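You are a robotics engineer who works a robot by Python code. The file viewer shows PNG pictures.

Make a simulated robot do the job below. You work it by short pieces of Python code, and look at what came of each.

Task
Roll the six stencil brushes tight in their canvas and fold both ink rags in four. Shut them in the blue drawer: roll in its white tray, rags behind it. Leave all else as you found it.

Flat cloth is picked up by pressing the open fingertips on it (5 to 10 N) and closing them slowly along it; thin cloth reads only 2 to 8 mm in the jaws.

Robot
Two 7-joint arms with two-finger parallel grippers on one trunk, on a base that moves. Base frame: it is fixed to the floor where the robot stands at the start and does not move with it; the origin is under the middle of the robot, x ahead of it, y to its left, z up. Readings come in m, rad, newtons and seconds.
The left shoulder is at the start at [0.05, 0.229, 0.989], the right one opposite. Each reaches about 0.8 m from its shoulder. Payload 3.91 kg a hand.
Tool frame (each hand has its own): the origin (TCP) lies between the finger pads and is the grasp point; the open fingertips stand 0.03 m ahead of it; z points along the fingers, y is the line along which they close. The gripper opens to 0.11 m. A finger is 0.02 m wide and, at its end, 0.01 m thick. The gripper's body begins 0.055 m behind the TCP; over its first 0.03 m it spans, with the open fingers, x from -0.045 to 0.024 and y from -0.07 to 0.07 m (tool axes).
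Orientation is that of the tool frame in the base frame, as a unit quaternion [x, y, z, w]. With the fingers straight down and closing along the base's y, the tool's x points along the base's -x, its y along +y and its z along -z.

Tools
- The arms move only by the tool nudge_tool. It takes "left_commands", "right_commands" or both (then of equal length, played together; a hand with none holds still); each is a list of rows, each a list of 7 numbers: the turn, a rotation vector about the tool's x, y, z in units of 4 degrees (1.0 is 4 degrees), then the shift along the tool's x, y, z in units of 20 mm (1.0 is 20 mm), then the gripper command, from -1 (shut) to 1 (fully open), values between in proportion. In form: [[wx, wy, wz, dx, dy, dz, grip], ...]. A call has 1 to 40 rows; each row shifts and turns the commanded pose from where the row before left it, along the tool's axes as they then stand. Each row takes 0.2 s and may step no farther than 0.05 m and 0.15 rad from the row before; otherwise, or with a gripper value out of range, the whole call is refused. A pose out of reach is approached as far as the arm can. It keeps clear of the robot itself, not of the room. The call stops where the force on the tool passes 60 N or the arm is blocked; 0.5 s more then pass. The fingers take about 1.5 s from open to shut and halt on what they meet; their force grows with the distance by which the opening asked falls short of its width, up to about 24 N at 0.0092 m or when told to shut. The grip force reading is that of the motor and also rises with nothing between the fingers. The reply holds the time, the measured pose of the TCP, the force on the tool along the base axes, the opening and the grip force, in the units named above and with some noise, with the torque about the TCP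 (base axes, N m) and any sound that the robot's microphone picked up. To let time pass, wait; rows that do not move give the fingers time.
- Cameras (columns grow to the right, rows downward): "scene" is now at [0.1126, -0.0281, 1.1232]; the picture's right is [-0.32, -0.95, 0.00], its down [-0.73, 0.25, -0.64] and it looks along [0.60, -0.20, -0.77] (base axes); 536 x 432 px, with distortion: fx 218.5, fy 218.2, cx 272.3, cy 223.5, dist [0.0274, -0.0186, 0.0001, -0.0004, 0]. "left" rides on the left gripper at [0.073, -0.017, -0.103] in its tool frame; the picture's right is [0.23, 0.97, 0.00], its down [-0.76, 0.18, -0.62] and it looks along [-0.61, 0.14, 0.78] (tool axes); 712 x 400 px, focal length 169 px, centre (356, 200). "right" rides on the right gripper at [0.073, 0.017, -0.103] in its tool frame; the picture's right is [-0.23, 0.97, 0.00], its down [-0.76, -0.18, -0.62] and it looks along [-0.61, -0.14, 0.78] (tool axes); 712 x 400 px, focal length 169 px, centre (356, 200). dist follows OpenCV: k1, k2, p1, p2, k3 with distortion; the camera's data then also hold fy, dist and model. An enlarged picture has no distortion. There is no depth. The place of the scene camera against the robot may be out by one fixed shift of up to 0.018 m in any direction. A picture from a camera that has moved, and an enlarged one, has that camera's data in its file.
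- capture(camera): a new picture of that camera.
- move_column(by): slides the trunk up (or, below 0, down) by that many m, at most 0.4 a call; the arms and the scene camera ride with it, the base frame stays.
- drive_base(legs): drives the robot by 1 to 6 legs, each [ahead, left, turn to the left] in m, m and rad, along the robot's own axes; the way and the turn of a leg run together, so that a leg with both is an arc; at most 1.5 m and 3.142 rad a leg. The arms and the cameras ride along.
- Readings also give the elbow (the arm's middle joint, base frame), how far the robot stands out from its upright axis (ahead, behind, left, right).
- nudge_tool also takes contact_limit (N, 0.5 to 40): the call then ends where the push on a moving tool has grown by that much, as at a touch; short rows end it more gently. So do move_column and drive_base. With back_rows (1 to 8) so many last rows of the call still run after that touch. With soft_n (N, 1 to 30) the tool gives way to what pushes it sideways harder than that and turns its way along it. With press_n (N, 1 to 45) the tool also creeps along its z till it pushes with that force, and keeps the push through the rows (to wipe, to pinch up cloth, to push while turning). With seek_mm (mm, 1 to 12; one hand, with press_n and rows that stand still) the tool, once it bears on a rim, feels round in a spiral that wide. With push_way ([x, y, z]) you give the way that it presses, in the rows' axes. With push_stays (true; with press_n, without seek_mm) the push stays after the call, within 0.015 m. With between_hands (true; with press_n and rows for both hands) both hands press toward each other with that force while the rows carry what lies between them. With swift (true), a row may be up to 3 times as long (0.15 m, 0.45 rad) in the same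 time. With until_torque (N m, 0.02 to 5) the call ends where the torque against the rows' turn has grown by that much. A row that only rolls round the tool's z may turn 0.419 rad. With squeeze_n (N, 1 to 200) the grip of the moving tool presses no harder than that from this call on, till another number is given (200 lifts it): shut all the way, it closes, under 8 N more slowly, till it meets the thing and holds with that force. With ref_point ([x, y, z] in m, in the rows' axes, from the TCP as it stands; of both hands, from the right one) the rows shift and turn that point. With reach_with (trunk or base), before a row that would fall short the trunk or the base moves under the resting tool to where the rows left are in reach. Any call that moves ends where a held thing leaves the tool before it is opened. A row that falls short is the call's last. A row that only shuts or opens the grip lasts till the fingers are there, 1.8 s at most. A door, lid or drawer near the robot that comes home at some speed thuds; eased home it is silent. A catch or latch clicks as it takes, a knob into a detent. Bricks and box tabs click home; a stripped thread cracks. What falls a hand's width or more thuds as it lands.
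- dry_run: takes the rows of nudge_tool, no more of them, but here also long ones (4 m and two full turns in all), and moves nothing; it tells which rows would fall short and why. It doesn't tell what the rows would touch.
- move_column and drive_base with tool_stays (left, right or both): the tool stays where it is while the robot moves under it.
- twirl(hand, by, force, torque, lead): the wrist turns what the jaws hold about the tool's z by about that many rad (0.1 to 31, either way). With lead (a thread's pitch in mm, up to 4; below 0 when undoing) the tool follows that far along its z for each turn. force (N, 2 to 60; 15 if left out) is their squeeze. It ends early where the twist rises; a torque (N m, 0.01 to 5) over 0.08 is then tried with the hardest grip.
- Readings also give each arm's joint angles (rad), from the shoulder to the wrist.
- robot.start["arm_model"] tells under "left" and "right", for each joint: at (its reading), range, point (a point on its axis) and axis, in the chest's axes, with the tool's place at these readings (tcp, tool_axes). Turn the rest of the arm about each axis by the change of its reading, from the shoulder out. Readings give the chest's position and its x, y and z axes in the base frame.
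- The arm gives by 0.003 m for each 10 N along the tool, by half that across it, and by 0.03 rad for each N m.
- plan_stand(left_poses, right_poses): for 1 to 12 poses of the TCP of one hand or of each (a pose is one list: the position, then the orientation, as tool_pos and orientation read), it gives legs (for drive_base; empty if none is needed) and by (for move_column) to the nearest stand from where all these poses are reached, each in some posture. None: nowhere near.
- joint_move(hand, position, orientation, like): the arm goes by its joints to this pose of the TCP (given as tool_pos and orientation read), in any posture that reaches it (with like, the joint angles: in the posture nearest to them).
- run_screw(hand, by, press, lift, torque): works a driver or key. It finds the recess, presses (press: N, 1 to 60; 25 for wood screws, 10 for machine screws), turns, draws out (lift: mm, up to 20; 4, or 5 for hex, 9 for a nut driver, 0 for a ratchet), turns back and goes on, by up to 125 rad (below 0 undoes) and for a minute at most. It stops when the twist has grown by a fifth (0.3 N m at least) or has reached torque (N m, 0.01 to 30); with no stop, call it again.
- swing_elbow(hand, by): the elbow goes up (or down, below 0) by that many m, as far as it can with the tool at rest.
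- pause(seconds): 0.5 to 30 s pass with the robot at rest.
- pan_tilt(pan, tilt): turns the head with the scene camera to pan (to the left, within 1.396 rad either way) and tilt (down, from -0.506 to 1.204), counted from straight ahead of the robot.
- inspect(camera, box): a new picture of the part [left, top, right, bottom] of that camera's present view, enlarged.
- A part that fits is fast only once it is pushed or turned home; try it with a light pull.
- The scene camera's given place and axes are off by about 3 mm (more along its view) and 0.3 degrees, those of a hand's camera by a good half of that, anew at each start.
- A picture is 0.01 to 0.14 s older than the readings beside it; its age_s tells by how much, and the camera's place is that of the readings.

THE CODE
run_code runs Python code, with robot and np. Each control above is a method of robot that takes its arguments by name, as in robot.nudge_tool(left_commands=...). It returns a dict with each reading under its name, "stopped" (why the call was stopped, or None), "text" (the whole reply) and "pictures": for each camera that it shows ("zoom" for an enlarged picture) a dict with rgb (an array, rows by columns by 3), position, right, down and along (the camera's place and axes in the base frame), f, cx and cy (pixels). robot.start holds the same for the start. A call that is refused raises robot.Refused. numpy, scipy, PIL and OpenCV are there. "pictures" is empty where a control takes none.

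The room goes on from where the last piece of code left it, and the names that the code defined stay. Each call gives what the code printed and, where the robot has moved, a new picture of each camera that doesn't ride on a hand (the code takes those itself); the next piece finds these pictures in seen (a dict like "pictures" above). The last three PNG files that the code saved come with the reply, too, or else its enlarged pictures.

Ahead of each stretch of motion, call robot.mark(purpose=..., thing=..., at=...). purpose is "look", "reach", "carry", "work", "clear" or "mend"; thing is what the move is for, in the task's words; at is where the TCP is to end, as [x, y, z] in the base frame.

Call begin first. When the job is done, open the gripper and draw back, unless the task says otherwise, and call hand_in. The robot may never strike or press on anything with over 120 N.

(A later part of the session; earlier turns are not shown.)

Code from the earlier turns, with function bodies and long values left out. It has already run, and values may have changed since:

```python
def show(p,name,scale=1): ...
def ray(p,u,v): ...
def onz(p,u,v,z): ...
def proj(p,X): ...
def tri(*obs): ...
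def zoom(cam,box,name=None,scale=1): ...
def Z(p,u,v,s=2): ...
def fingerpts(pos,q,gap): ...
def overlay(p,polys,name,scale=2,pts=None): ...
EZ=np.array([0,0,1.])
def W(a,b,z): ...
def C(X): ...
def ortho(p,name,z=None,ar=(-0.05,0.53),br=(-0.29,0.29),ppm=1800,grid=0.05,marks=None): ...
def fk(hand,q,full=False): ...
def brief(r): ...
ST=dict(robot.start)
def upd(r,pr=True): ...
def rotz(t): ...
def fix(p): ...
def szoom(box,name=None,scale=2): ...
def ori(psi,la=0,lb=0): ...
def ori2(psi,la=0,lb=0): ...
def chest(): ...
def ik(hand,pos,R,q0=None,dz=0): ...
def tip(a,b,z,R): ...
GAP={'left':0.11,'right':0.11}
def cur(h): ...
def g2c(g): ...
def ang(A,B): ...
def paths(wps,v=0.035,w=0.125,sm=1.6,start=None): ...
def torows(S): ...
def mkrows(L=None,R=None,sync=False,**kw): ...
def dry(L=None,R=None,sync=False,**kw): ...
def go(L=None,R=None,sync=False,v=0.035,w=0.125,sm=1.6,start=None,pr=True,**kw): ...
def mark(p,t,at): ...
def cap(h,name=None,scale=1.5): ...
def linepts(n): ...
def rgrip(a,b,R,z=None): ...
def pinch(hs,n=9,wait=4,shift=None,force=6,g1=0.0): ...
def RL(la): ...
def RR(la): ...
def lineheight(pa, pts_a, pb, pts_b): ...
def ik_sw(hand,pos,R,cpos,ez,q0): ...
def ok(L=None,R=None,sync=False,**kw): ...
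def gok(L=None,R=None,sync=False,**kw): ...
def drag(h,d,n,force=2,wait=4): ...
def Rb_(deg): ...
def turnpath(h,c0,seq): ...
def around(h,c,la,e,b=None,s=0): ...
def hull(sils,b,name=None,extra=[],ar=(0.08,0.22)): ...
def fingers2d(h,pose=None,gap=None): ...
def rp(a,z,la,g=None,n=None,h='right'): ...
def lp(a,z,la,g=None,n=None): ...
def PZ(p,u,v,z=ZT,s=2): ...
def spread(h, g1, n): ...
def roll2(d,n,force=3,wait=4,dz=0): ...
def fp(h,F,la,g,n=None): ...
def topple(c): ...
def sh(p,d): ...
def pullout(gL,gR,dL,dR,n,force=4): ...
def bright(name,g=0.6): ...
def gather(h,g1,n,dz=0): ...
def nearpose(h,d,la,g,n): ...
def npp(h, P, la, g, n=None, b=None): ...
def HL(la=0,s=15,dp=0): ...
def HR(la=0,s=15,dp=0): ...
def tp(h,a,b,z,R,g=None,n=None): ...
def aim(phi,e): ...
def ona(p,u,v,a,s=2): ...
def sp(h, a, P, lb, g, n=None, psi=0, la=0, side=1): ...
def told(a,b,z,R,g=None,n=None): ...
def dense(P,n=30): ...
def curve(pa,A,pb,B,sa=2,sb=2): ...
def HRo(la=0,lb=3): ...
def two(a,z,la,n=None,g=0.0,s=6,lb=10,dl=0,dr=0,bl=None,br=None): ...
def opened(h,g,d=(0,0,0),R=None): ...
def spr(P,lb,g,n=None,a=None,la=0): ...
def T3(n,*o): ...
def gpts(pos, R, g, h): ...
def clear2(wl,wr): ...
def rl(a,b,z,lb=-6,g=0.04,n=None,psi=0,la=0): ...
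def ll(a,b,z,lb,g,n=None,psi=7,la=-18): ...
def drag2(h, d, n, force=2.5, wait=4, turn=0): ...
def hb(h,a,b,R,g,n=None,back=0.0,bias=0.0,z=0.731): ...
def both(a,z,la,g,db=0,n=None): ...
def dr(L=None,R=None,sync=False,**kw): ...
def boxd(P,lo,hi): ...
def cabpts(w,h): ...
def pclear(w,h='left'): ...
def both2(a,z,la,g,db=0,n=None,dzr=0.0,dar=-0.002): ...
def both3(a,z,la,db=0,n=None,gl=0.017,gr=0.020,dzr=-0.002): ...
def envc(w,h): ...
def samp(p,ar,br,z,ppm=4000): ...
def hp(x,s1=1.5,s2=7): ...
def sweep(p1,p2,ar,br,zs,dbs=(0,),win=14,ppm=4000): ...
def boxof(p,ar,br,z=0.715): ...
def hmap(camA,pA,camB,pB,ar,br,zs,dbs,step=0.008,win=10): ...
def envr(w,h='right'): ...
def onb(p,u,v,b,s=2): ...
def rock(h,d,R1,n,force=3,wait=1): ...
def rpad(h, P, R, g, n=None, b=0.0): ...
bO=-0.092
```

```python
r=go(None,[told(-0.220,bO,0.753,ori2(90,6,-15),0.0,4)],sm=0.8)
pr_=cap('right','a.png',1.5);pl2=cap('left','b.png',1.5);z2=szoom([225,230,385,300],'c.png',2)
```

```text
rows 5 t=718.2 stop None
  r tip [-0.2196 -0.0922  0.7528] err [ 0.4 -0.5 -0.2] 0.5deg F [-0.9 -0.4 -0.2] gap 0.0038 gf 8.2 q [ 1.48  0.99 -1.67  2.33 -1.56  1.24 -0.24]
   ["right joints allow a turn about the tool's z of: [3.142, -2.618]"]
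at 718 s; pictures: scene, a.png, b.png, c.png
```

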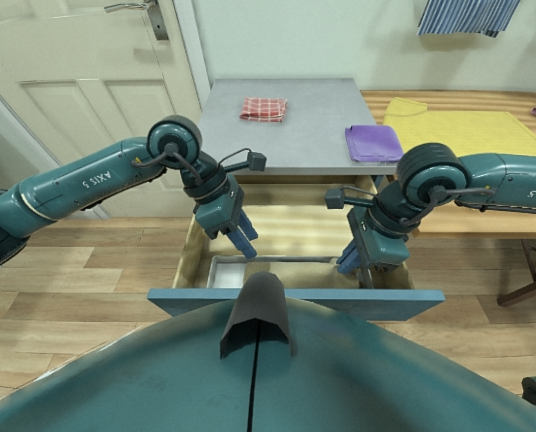

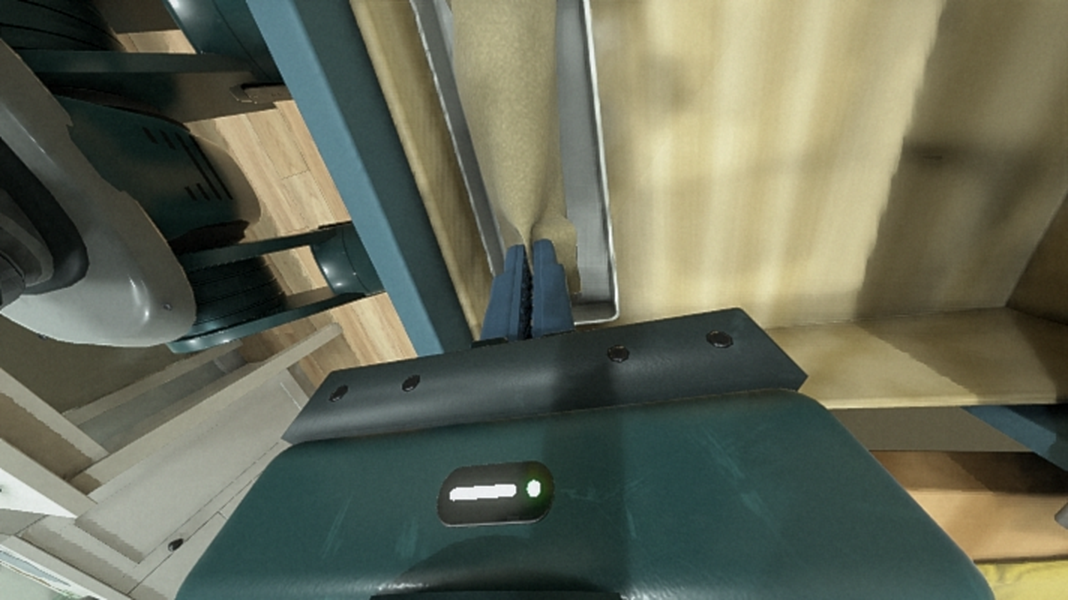

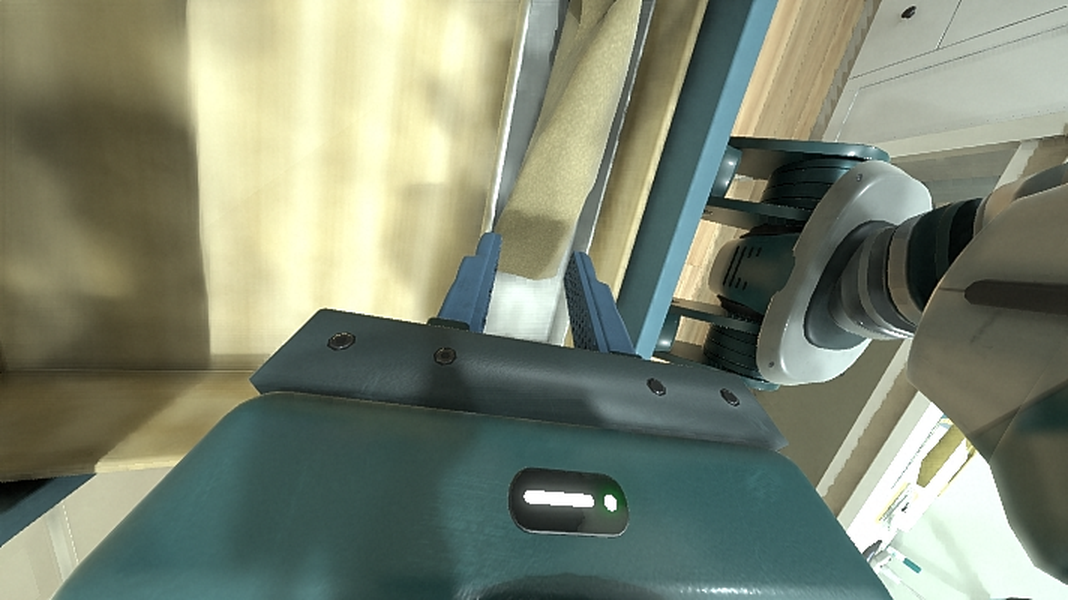

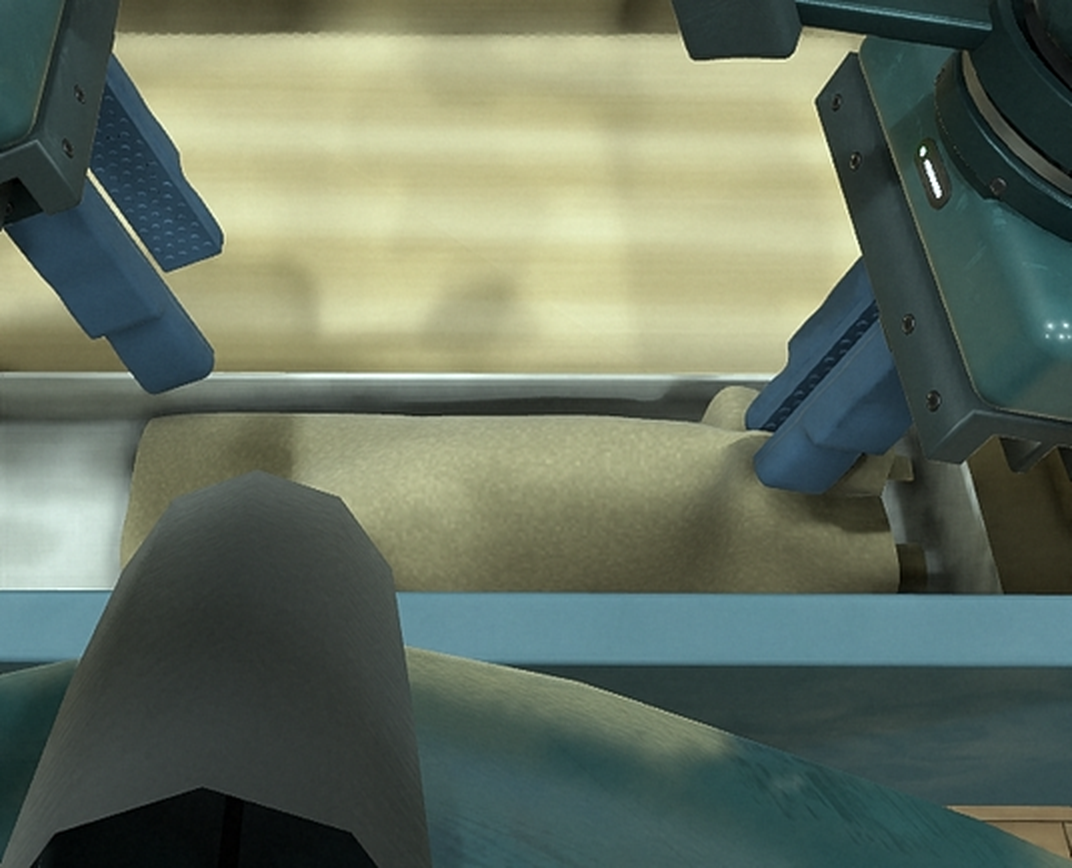

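```python
zl4=zoom('left',[310,0,450,200],'a.png',2)
ortho(pl2,'b.png',z=0.715,ar=(-0.28,-0.14),br=(-0.09,0.15),ppm=4000,grid=0.02)
ortho(pr_,'c.png',z=0.715,ar=(-0.28,-0.14),br=(-0.15,0.09),ppm=4000,grid=0.02)
print(C(pl2['position']),C(pr_['position']))
```

```text
[-0.1298  0.0659  0.9216] [-0.1868 -0.0573  0.8979]
at 718 s; pictures: a.png, b.png, c.png
```

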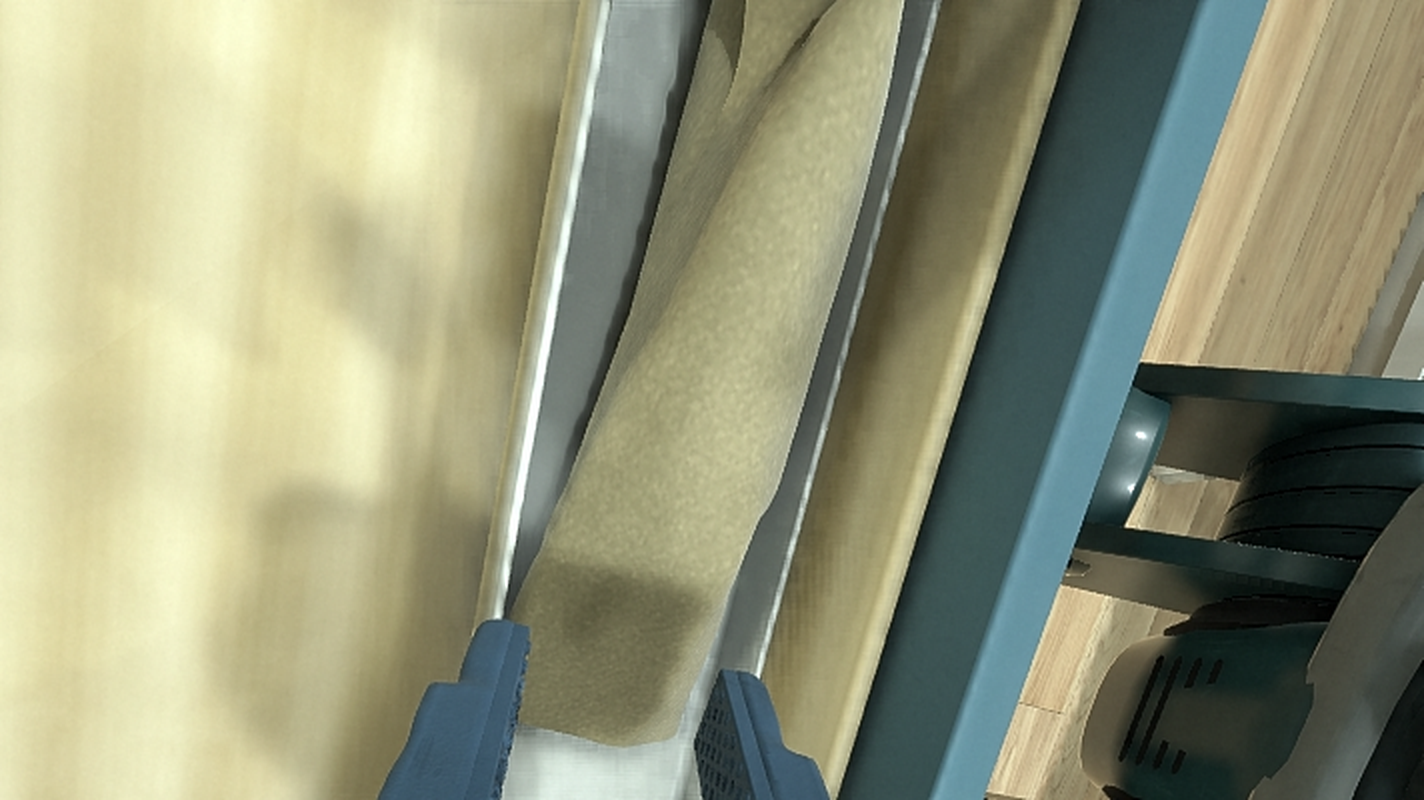

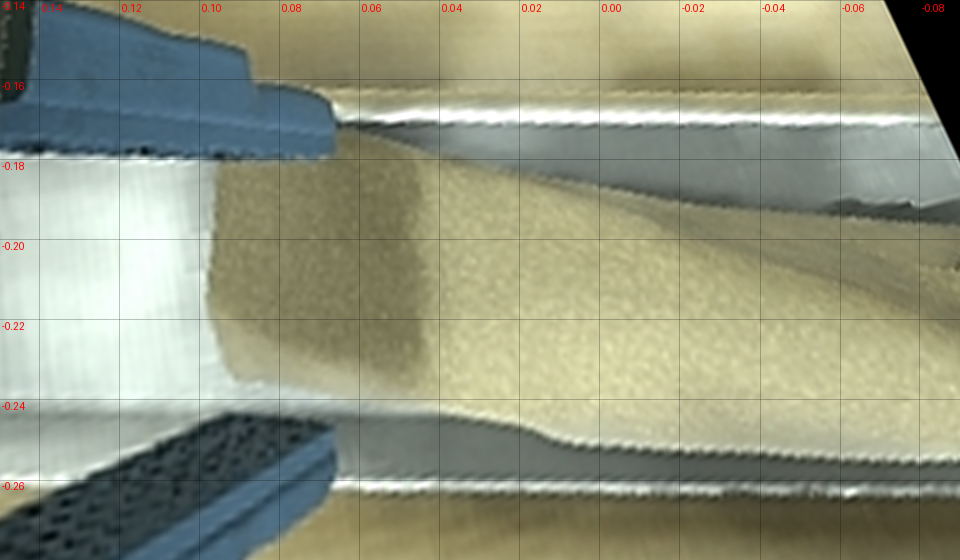

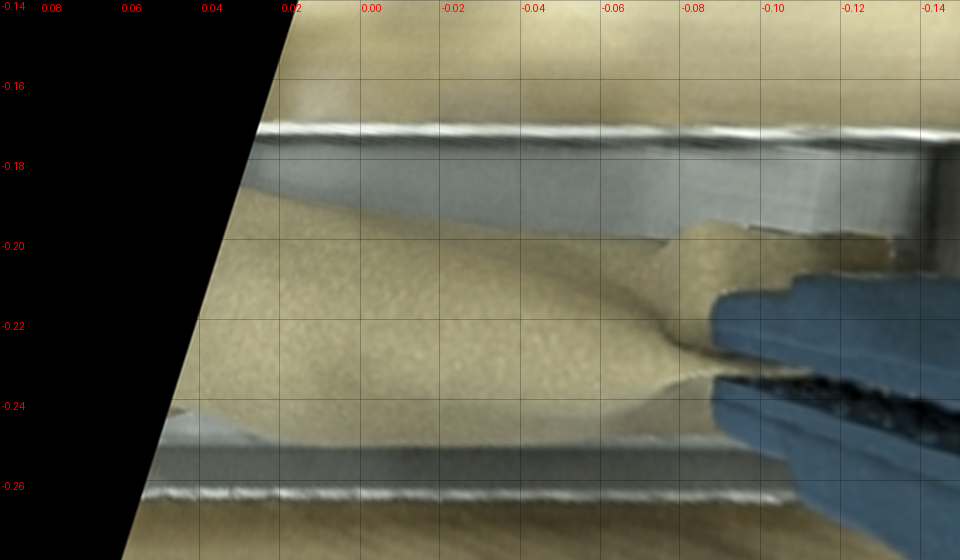

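```python
PANEL=([-0.292,-0.24,0.62],[-0.275,0.24,0.792]);WALL=([-0.275,-0.21,0.69],[-0.262,0.21,0.772])
RLc=ori2(-90,15,24);bI=0.010
wr=cur('right')+(0.004,)
L=[rpad('left',(-0.175,0.755),ori2(-90,15,25),0.062,4,0.035),rpad('left',(-0.182,0.728),RLc,0.062,3,0.018),rpad('left',(-0.1865,0.706),RLc,0.061,4,bI)]
L2=[rpad('left',(-0.200,0.708),ori2(-90,16,24),0.044,4,bI),rpad('left',(-0.207,0.712),ori2(-90,17,24),0.034,3,bI)]
print([(envr(w[:3],'left')[:2],clear2(w,wr)[0]) for w in L+L2])
mark('mend','canvas: gather the pouch',L2[-1][0])
r=gok(L,sm=1.0,squeeze_n=6)
pl2=cap('left','a.png',1.5)
r=go(L2,sm=0.6)
pl2=cap('left','b.png',1.5);pr_=cap('right','c.png',1.5)
```

```text
[([0.025, 0.012], 0.031), ([0.018, 0.005], 0.011), ([0.011, 0.001], 0.012), ([0.008, 0.004], 0.013), ([0.011, 0.007], 0.012)]
rows 12 t=721.5 stop None
  l tip [-0.2165  0.0091  0.7134] err [-0.4 -0.9 -0.5] 0.2deg F [-0.1 -0.3  0.2] gap 0.0611 gf 0.1 q [ 1.    0.46 -1.31  1.99 -1.74  1.37 -0.1 ]
   ["left joints allow a turn about the tool's z of: [2.793, -3.142]"]
rows 8 t=723.7 stop None
  l tip [-0.2225  0.0102  0.717 ] err [0.8 0.2 0. ] 0.1deg F [ 0.4 -0.5  0.5] gap 0.0321 gf 0.1 q [ 0.99  0.46 -1.31  1.99 -1.71  1.38 -0.09]
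   ["left joints allow a turn about the tool's z of: [2.793, -3.142]"]
at 724 s; pictures: scene, a.png, b.png, c.png
```

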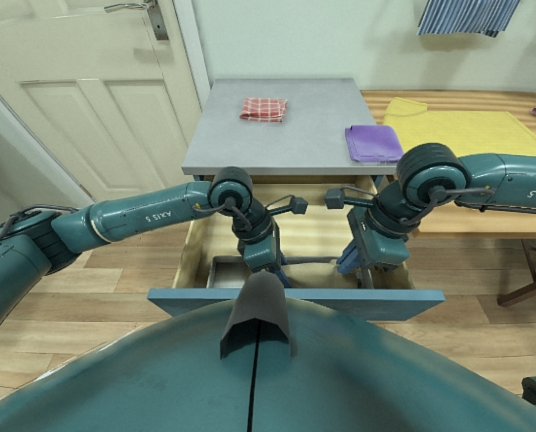

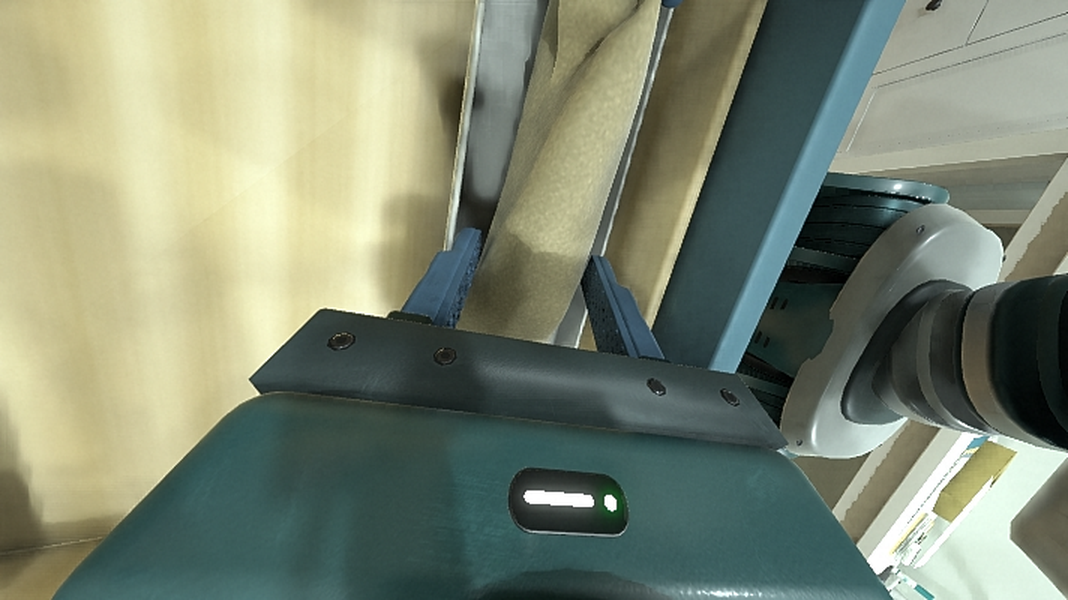

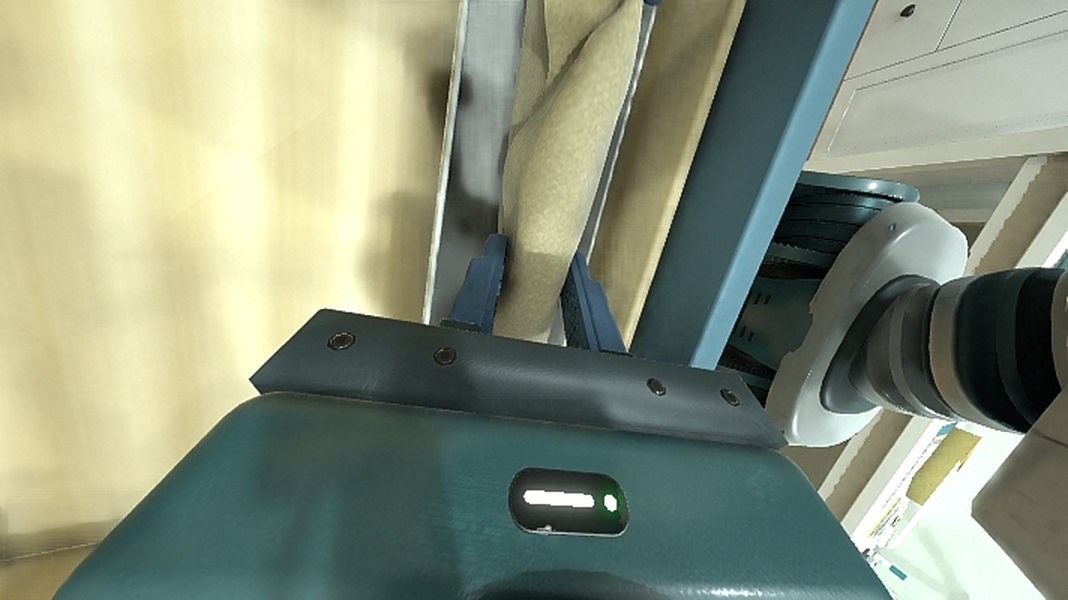

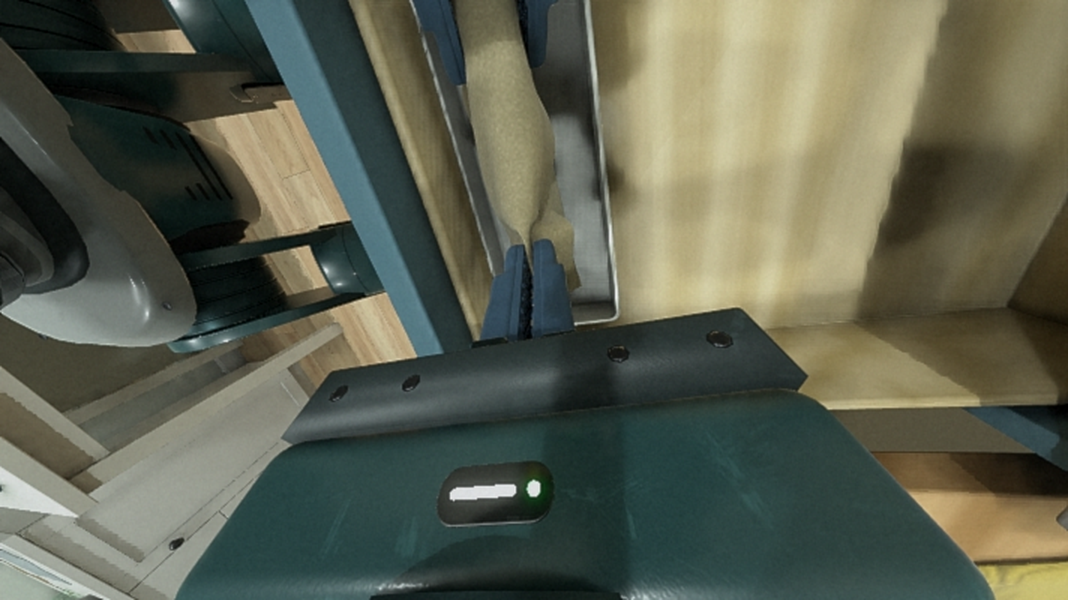

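```python
L2=[told(-0.223,bI,0.718,ori2(-90,16,24),0.015,4),told(-0.223,bI,0.719,ori2(-90,16,24),0.0,4),told(-0.223,bI,0.719,ori2(-90,16,24),0.0,2)]
r=go(L2,sm=0.5,squeeze_n=6)
pl2=cap('left','a.png',1.5);pr_=cap('right','b.png',1.5);z2=szoom([225,230,385,300],'c.png',2)
```

```text
rows 11 t=726.4 stop None
  l tip [-0.2233  0.0103  0.7193] err [-0.5  0.4  0.3] 0.5deg F [ 0.2 -0.1 -0.1] gap 0.0158 gf 6.6 q [ 1.    0.47 -1.31  2.02 -1.73  1.37 -0.08]
   ["left joints allow a turn about the tool's z of: [2.793, -3.142]"]
at 727 s; pictures: scene, a.png, b.png, c.png
```

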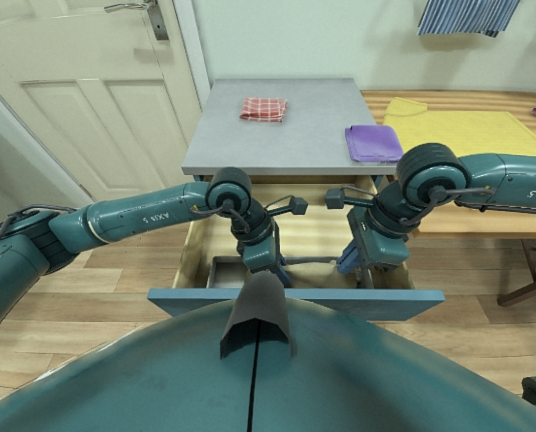

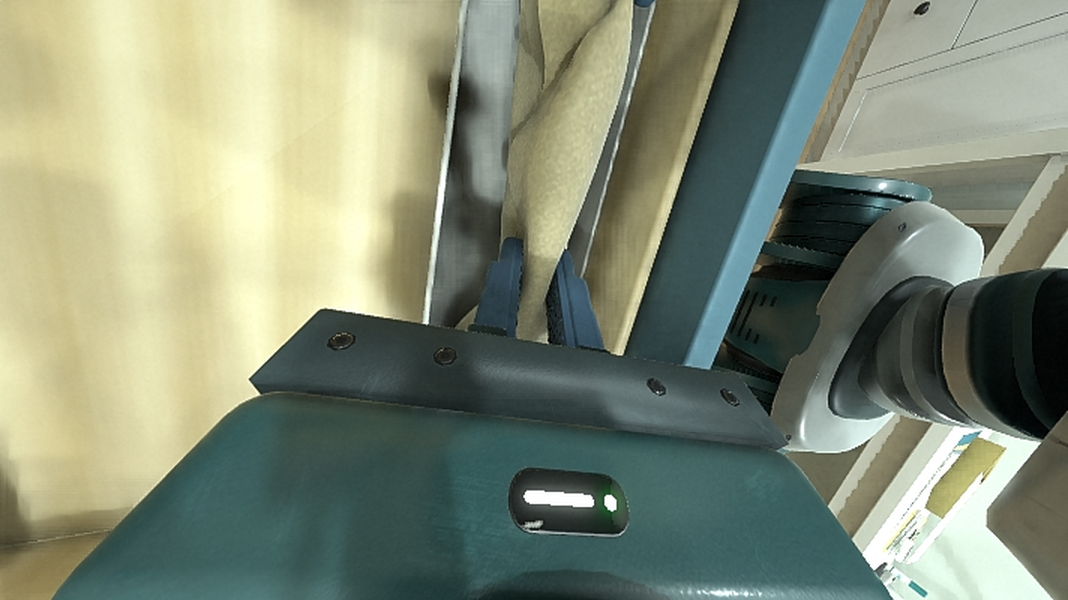

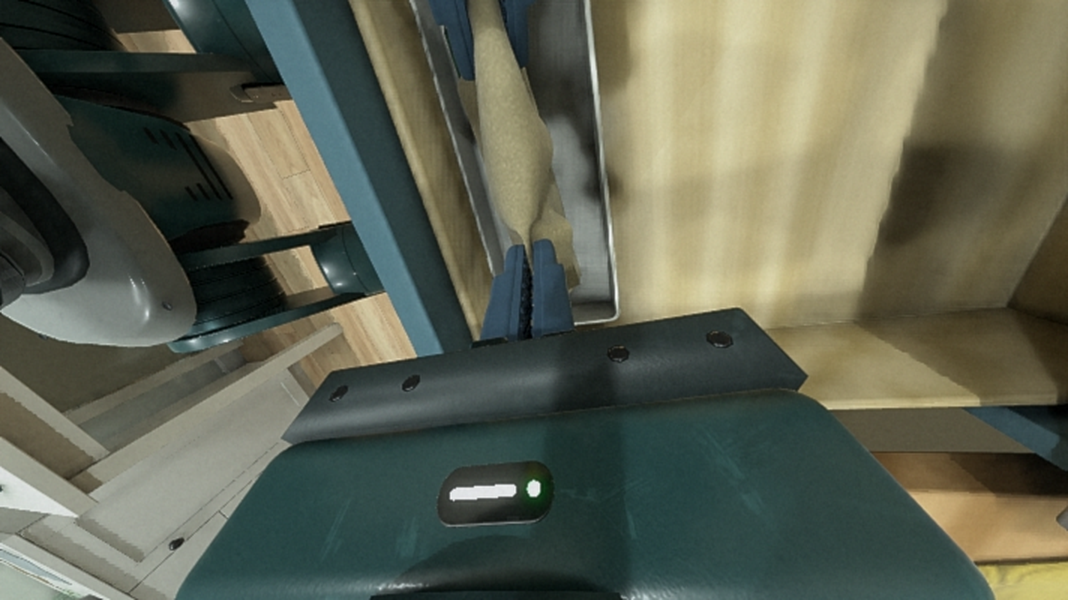

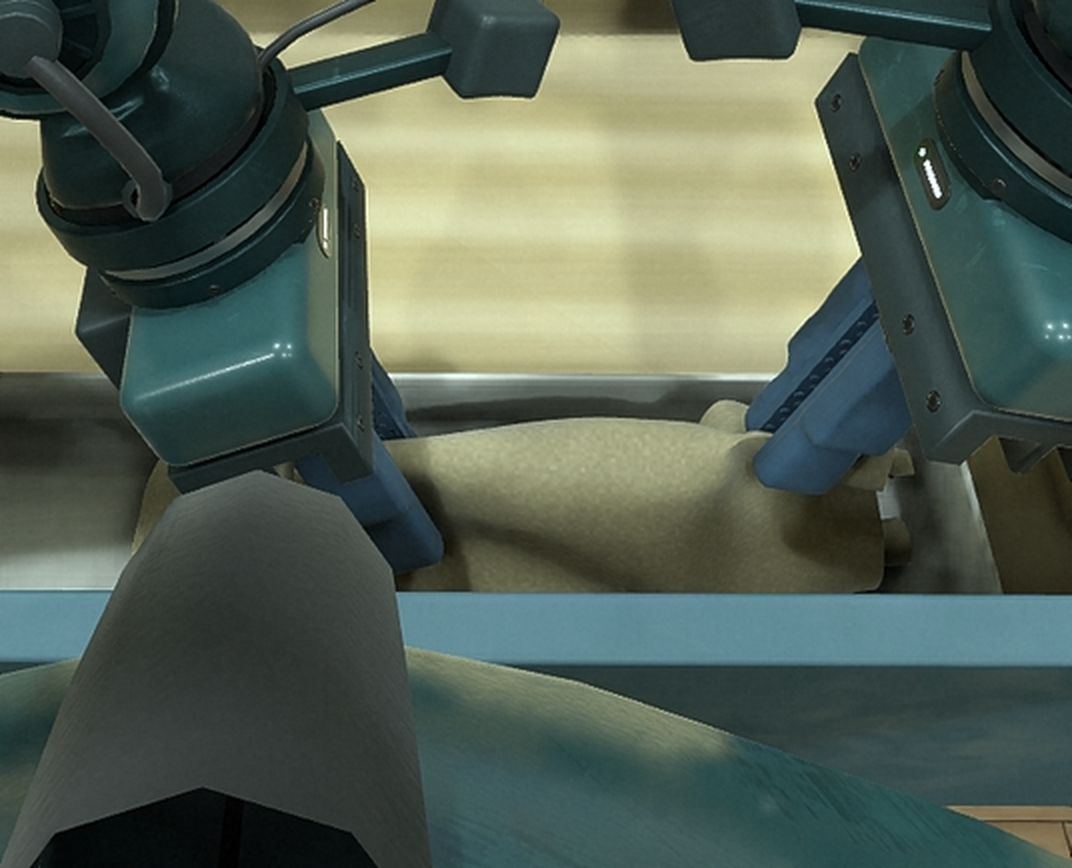

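```python
mark('mend','brush roll: back to the top',told(0.10,0.06,0.86,RL(0))[0])
L=[told(-0.220,bI,0.738,ori2(-90,14,24),0.0,3),told(-0.205,bI,0.765,ori2(-90,10,24),0.0,4)]
Rw=[told(-0.220,bO,0.763,ori2(90,6,-15),0.0,3),told(-0.205,bO,0.788,ori2(90,4,-16),0.0,4)]
r=gok(L,Rw,sync=True,sm=1.0)
pl2=cap('left','a.png',1.5);pr_=cap('right','b.png',1.5);z2=szoom([225,215,395,300],'c.png',2)
```

```text
rows 8 t=729.4 stop None
  l tip [-0.2041  0.01    0.7651] err [ 1.  -0.1  0.1] 0.4deg F [ 0.1 -0.5 -0.4] gap 0.0158 gf 7.1 q [ 1.1   0.45 -1.25  2.06 -1.71  1.44 -0.04]
  r tip [-0.2056 -0.0922  0.7883] err [-0.8 -0.1  0.3] 0.4deg F [-1.1 -0.7  0.2] gap 0.0038 gf 8.2 q [ 1.54  1.   -1.6   2.33 -1.48  1.29 -0.25]
   ["left joints allow a turn about the tool's z of: [2.967, -3.142]", "right joints allow a turn about the tool's z of: [3.142, -2.618]"]
at 730 s; pictures: scene, a.png, b.png, c.png
```

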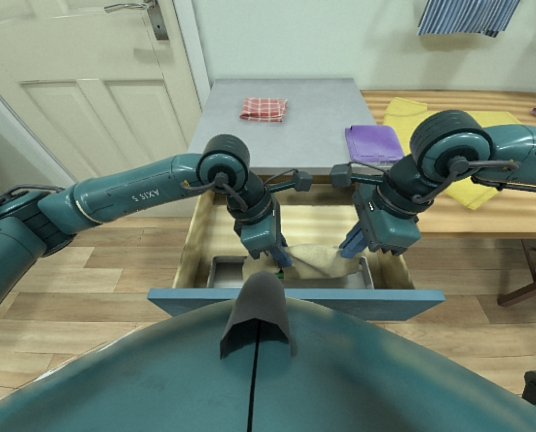

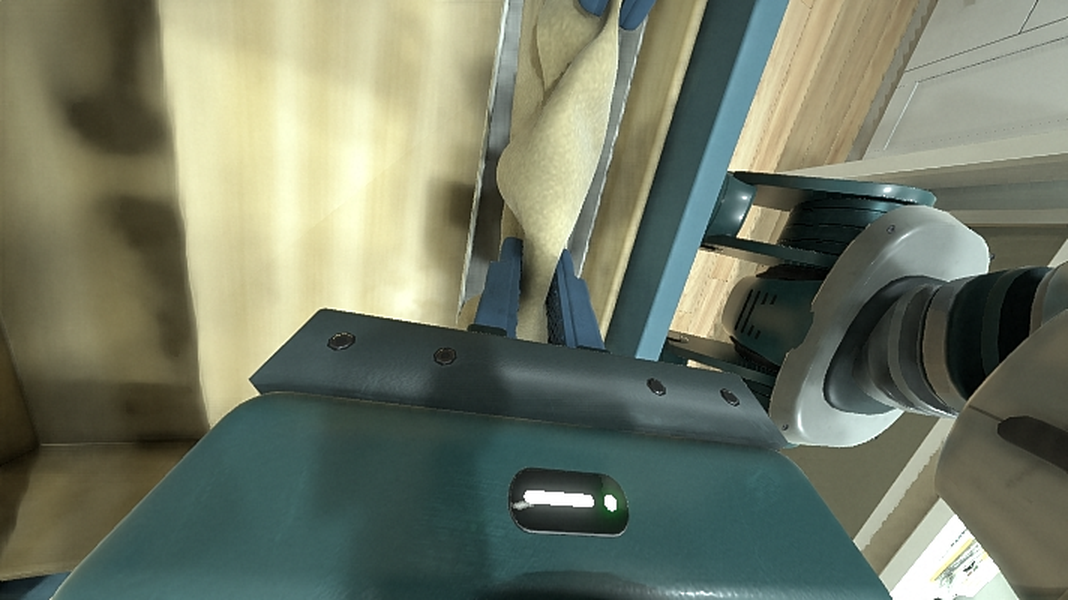

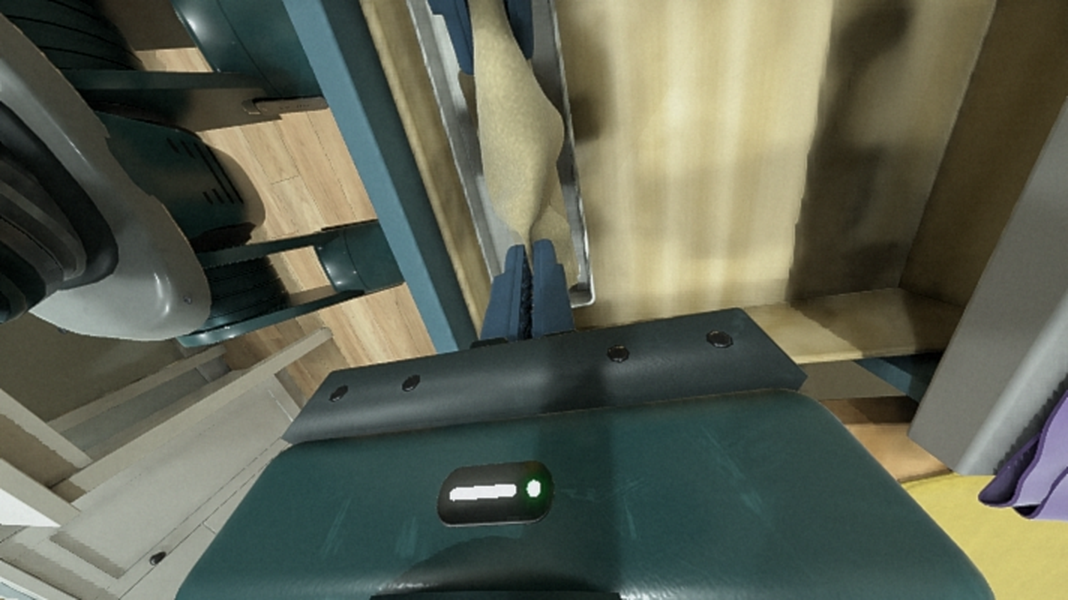

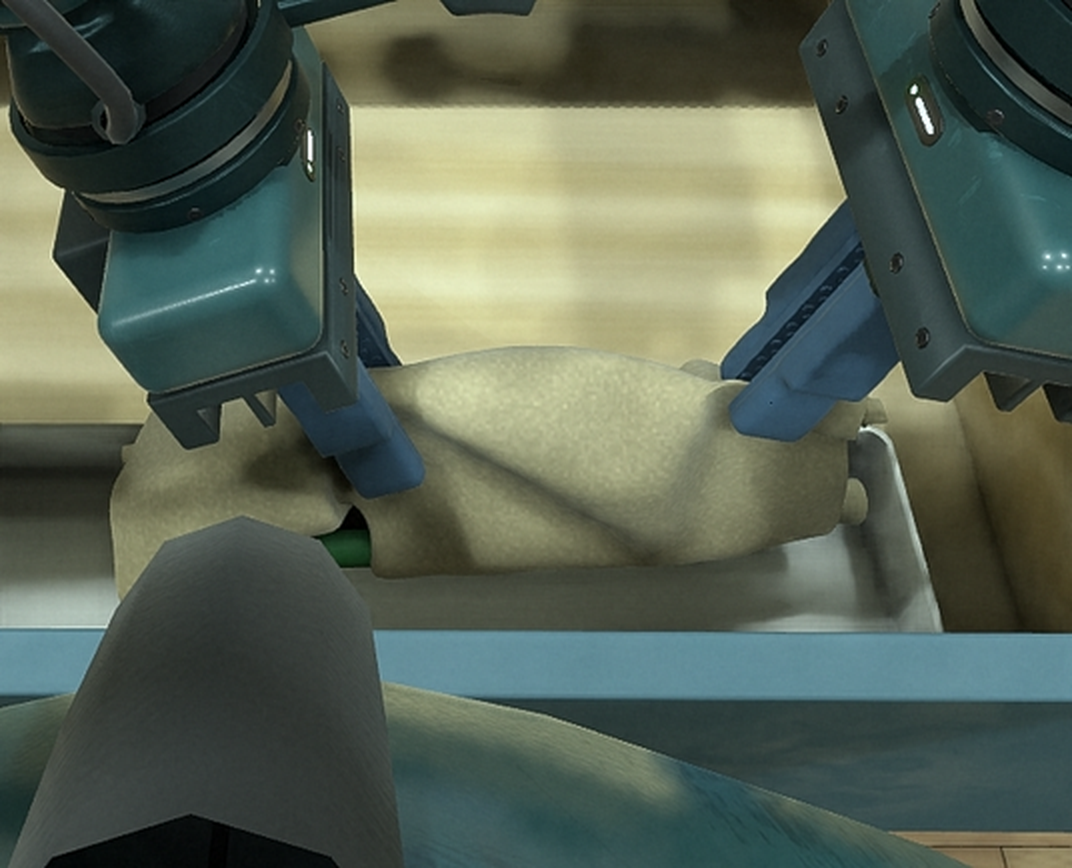

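```python
def bag(a,z,db,la,n=None,dz=0.023):
    return told(a,bI+db,z,ori2(-90,la+3,24),0.0,n),told(a-0.001,bO+db,z+dz,ori2(90,la,-16),0.0,n)
seq=[bag(-0.165,0.815,0.008,4,3),bag(-0.10,0.875,0.022,1,4),bag(-0.02,0.897,0.04,-2,4),bag(0.06,0.893,0.058,-5,4),bag(0.092,0.872,0.06,-5,3),bag(0.097,0.857,0.052,-5,4,0.019)]
rows,S=mkrows([s[0] for s in seq],[s[1] for s in seq],True);print(min(envr(s)[5] for s in S['right']),min(envr(s,'left')[5] for s in S['left']))
r=gok([s[0] for s in seq],[s[1] for s in seq],sync=True)
pl2=cap('left','a.png',1.5);pr_=cap('right','b.png',1.5);z2=szoom([205,85,345,175],'c.png',2)
```

```text
0.037 0.017
rows 24 t=735.1 stop None
  l tip [0.0966 0.0624 0.8571] err [-0.5  0.4  0.1] 0.2deg F [ 0.2 -0.2  0.3] gap 0.0155 gf 6.0 q [ 1.47  0.17 -1.13  0.85 -1.61  1.54 -0.93]
  r tip [ 0.0963 -0.0395  0.8752] err [ 0.3  0.6 -0.7] 0.3deg F [-1.  -0.3  0.7] gap 0.0038 gf 8.4 q [ 1.67  0.32 -1.51  0.97 -1.38  1.46 -0.92]
   ["left joints allow a turn about the tool's z of: [1.92, -3.84]", "right joints allow a turn about the tool's z of: [4.014, -2.094]"]
at 736 s; pictures: scene, a.png, b.png, c.png
```

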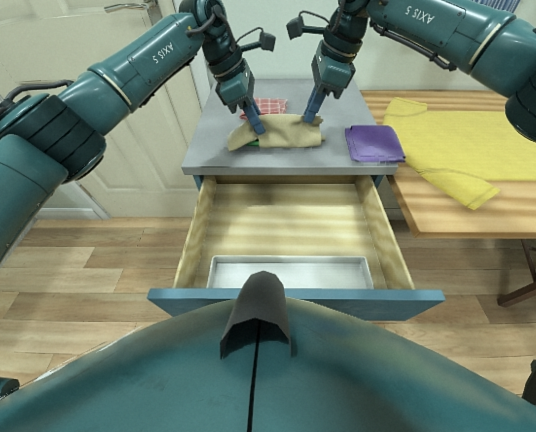

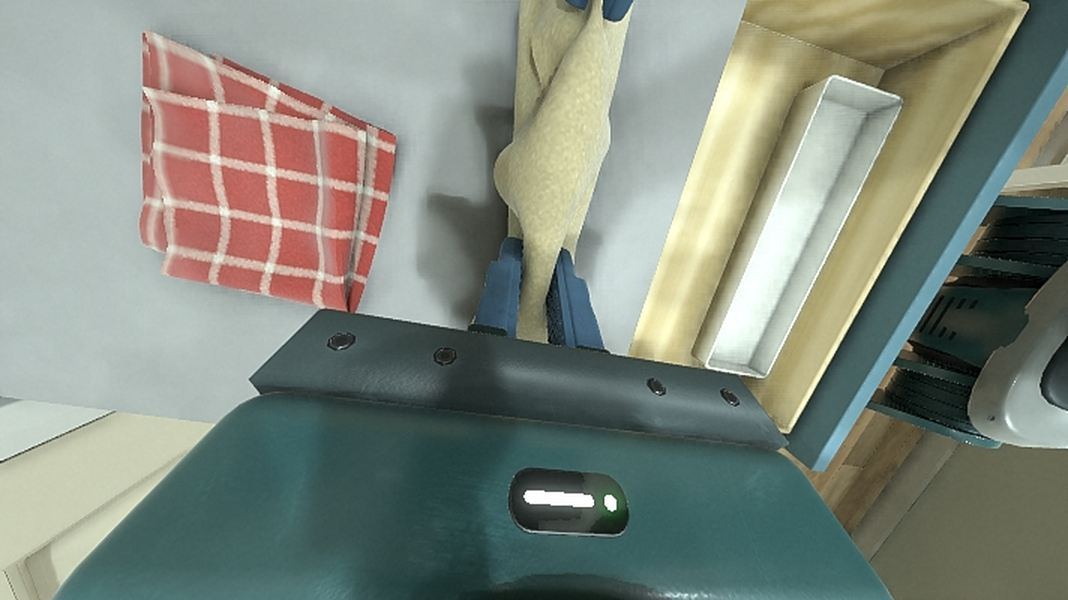

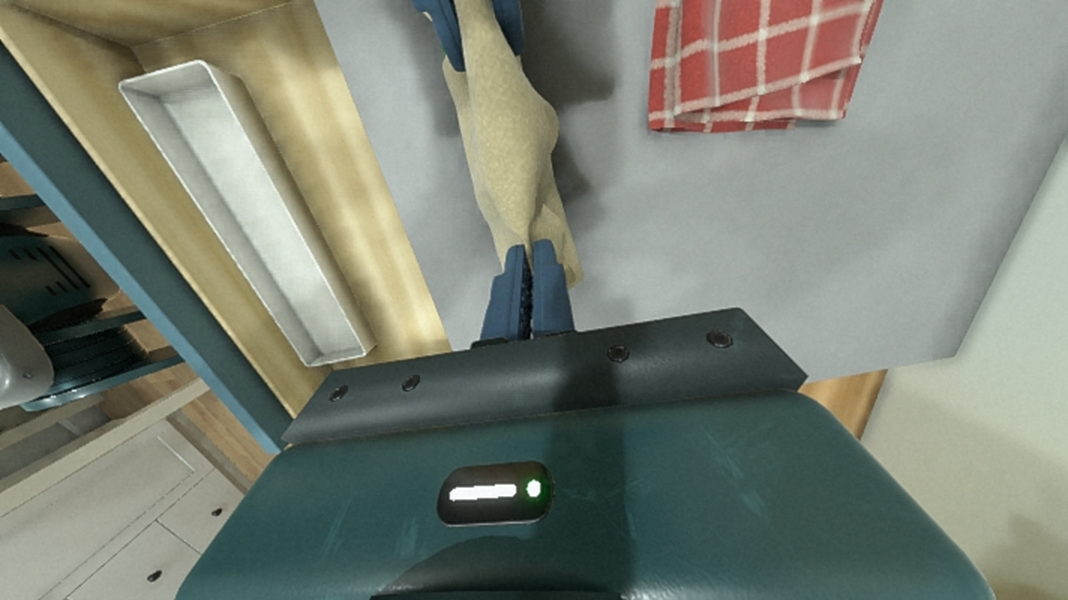

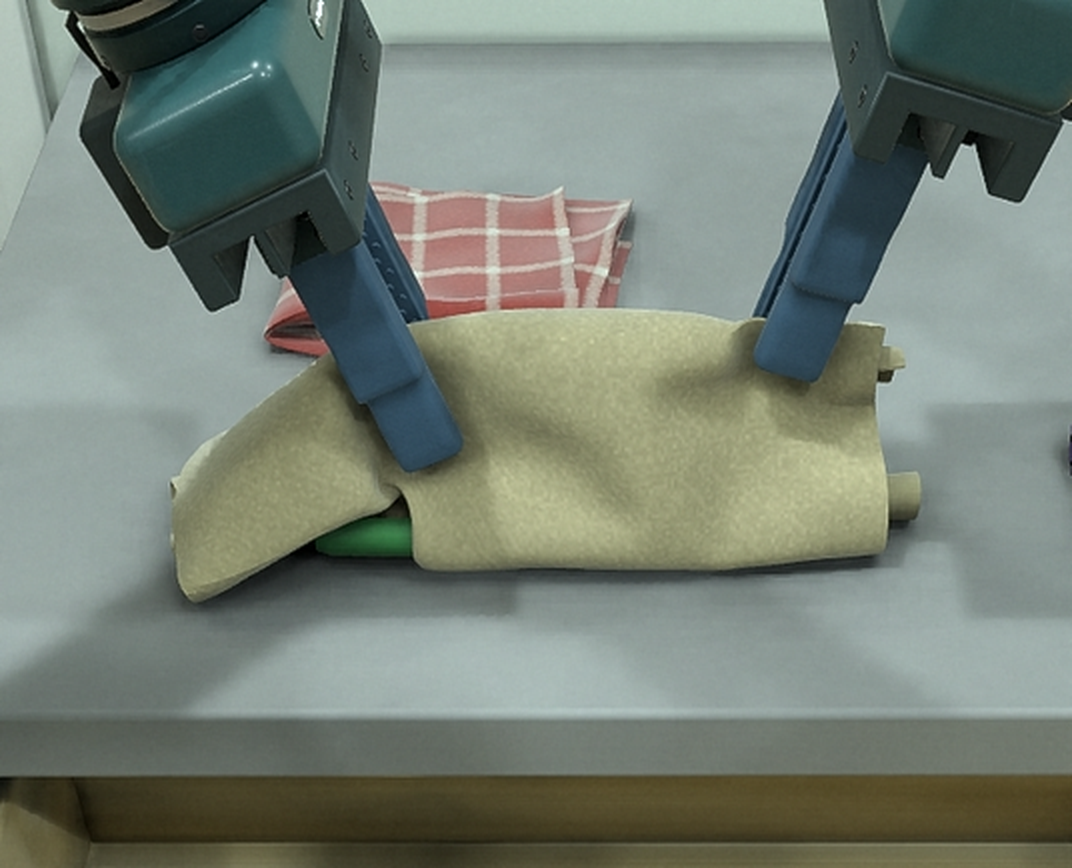

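```python
print([PZ(z2,u,v,z) for u,v,z in [(200,598,0.824),(172,480,0.835),(318,545,0.83),(412,540,0.83),(885,545,0.826),(920,495,0.84)]])
RH=ori2(-90,2,36)
mark('mend','canvas: hold its empty end',told(0.088,0.135,0.83,RH)[0])
p,Rm=cur('left')
L=[(p-0.002*EZ,Rm,0.040,3),told(0.096,0.08,0.882,ori2(-90,-1,27),0.06,3),told(0.092,0.135,0.885,ori2(-90,1,33),0.08,3),told(0.09,0.155,0.868,RH,0.085,3)]
r=gok(L,sm=1.0)
pl2=cap('left','a.png',1.5);pr_=cap('right','b.png',1.5);z2=szoom([205,85,345,175],'c.png',2)
```

```text
[array([0.0522, 0.1361, 0.824 ]), array([0.0999, 0.149 , 0.835 ]), array([0.0715, 0.0999, 0.83  ]), array([0.0743, 0.0702, 0.83  ]), array([ 0.0779, -0.0815,  0.826 ]), array([ 0.0838, -0.0909,  0.84  ])]
rows 13 t=739.5 stop None
  l tip [0.0897 0.1548 0.8685] err [-0.4 -0.2  0.4] 0.3deg F [-0.1 -0.1  0.4] gap 0.0838 gf 0.1 q [ 1.39  0.41 -1.    0.9  -1.44  1.6  -1.08]
   ["left joints allow a turn about the tool's z of: [1.92, -4.014]"]
at 740 s; pictures: scene, a.png, b.png, c.png
```

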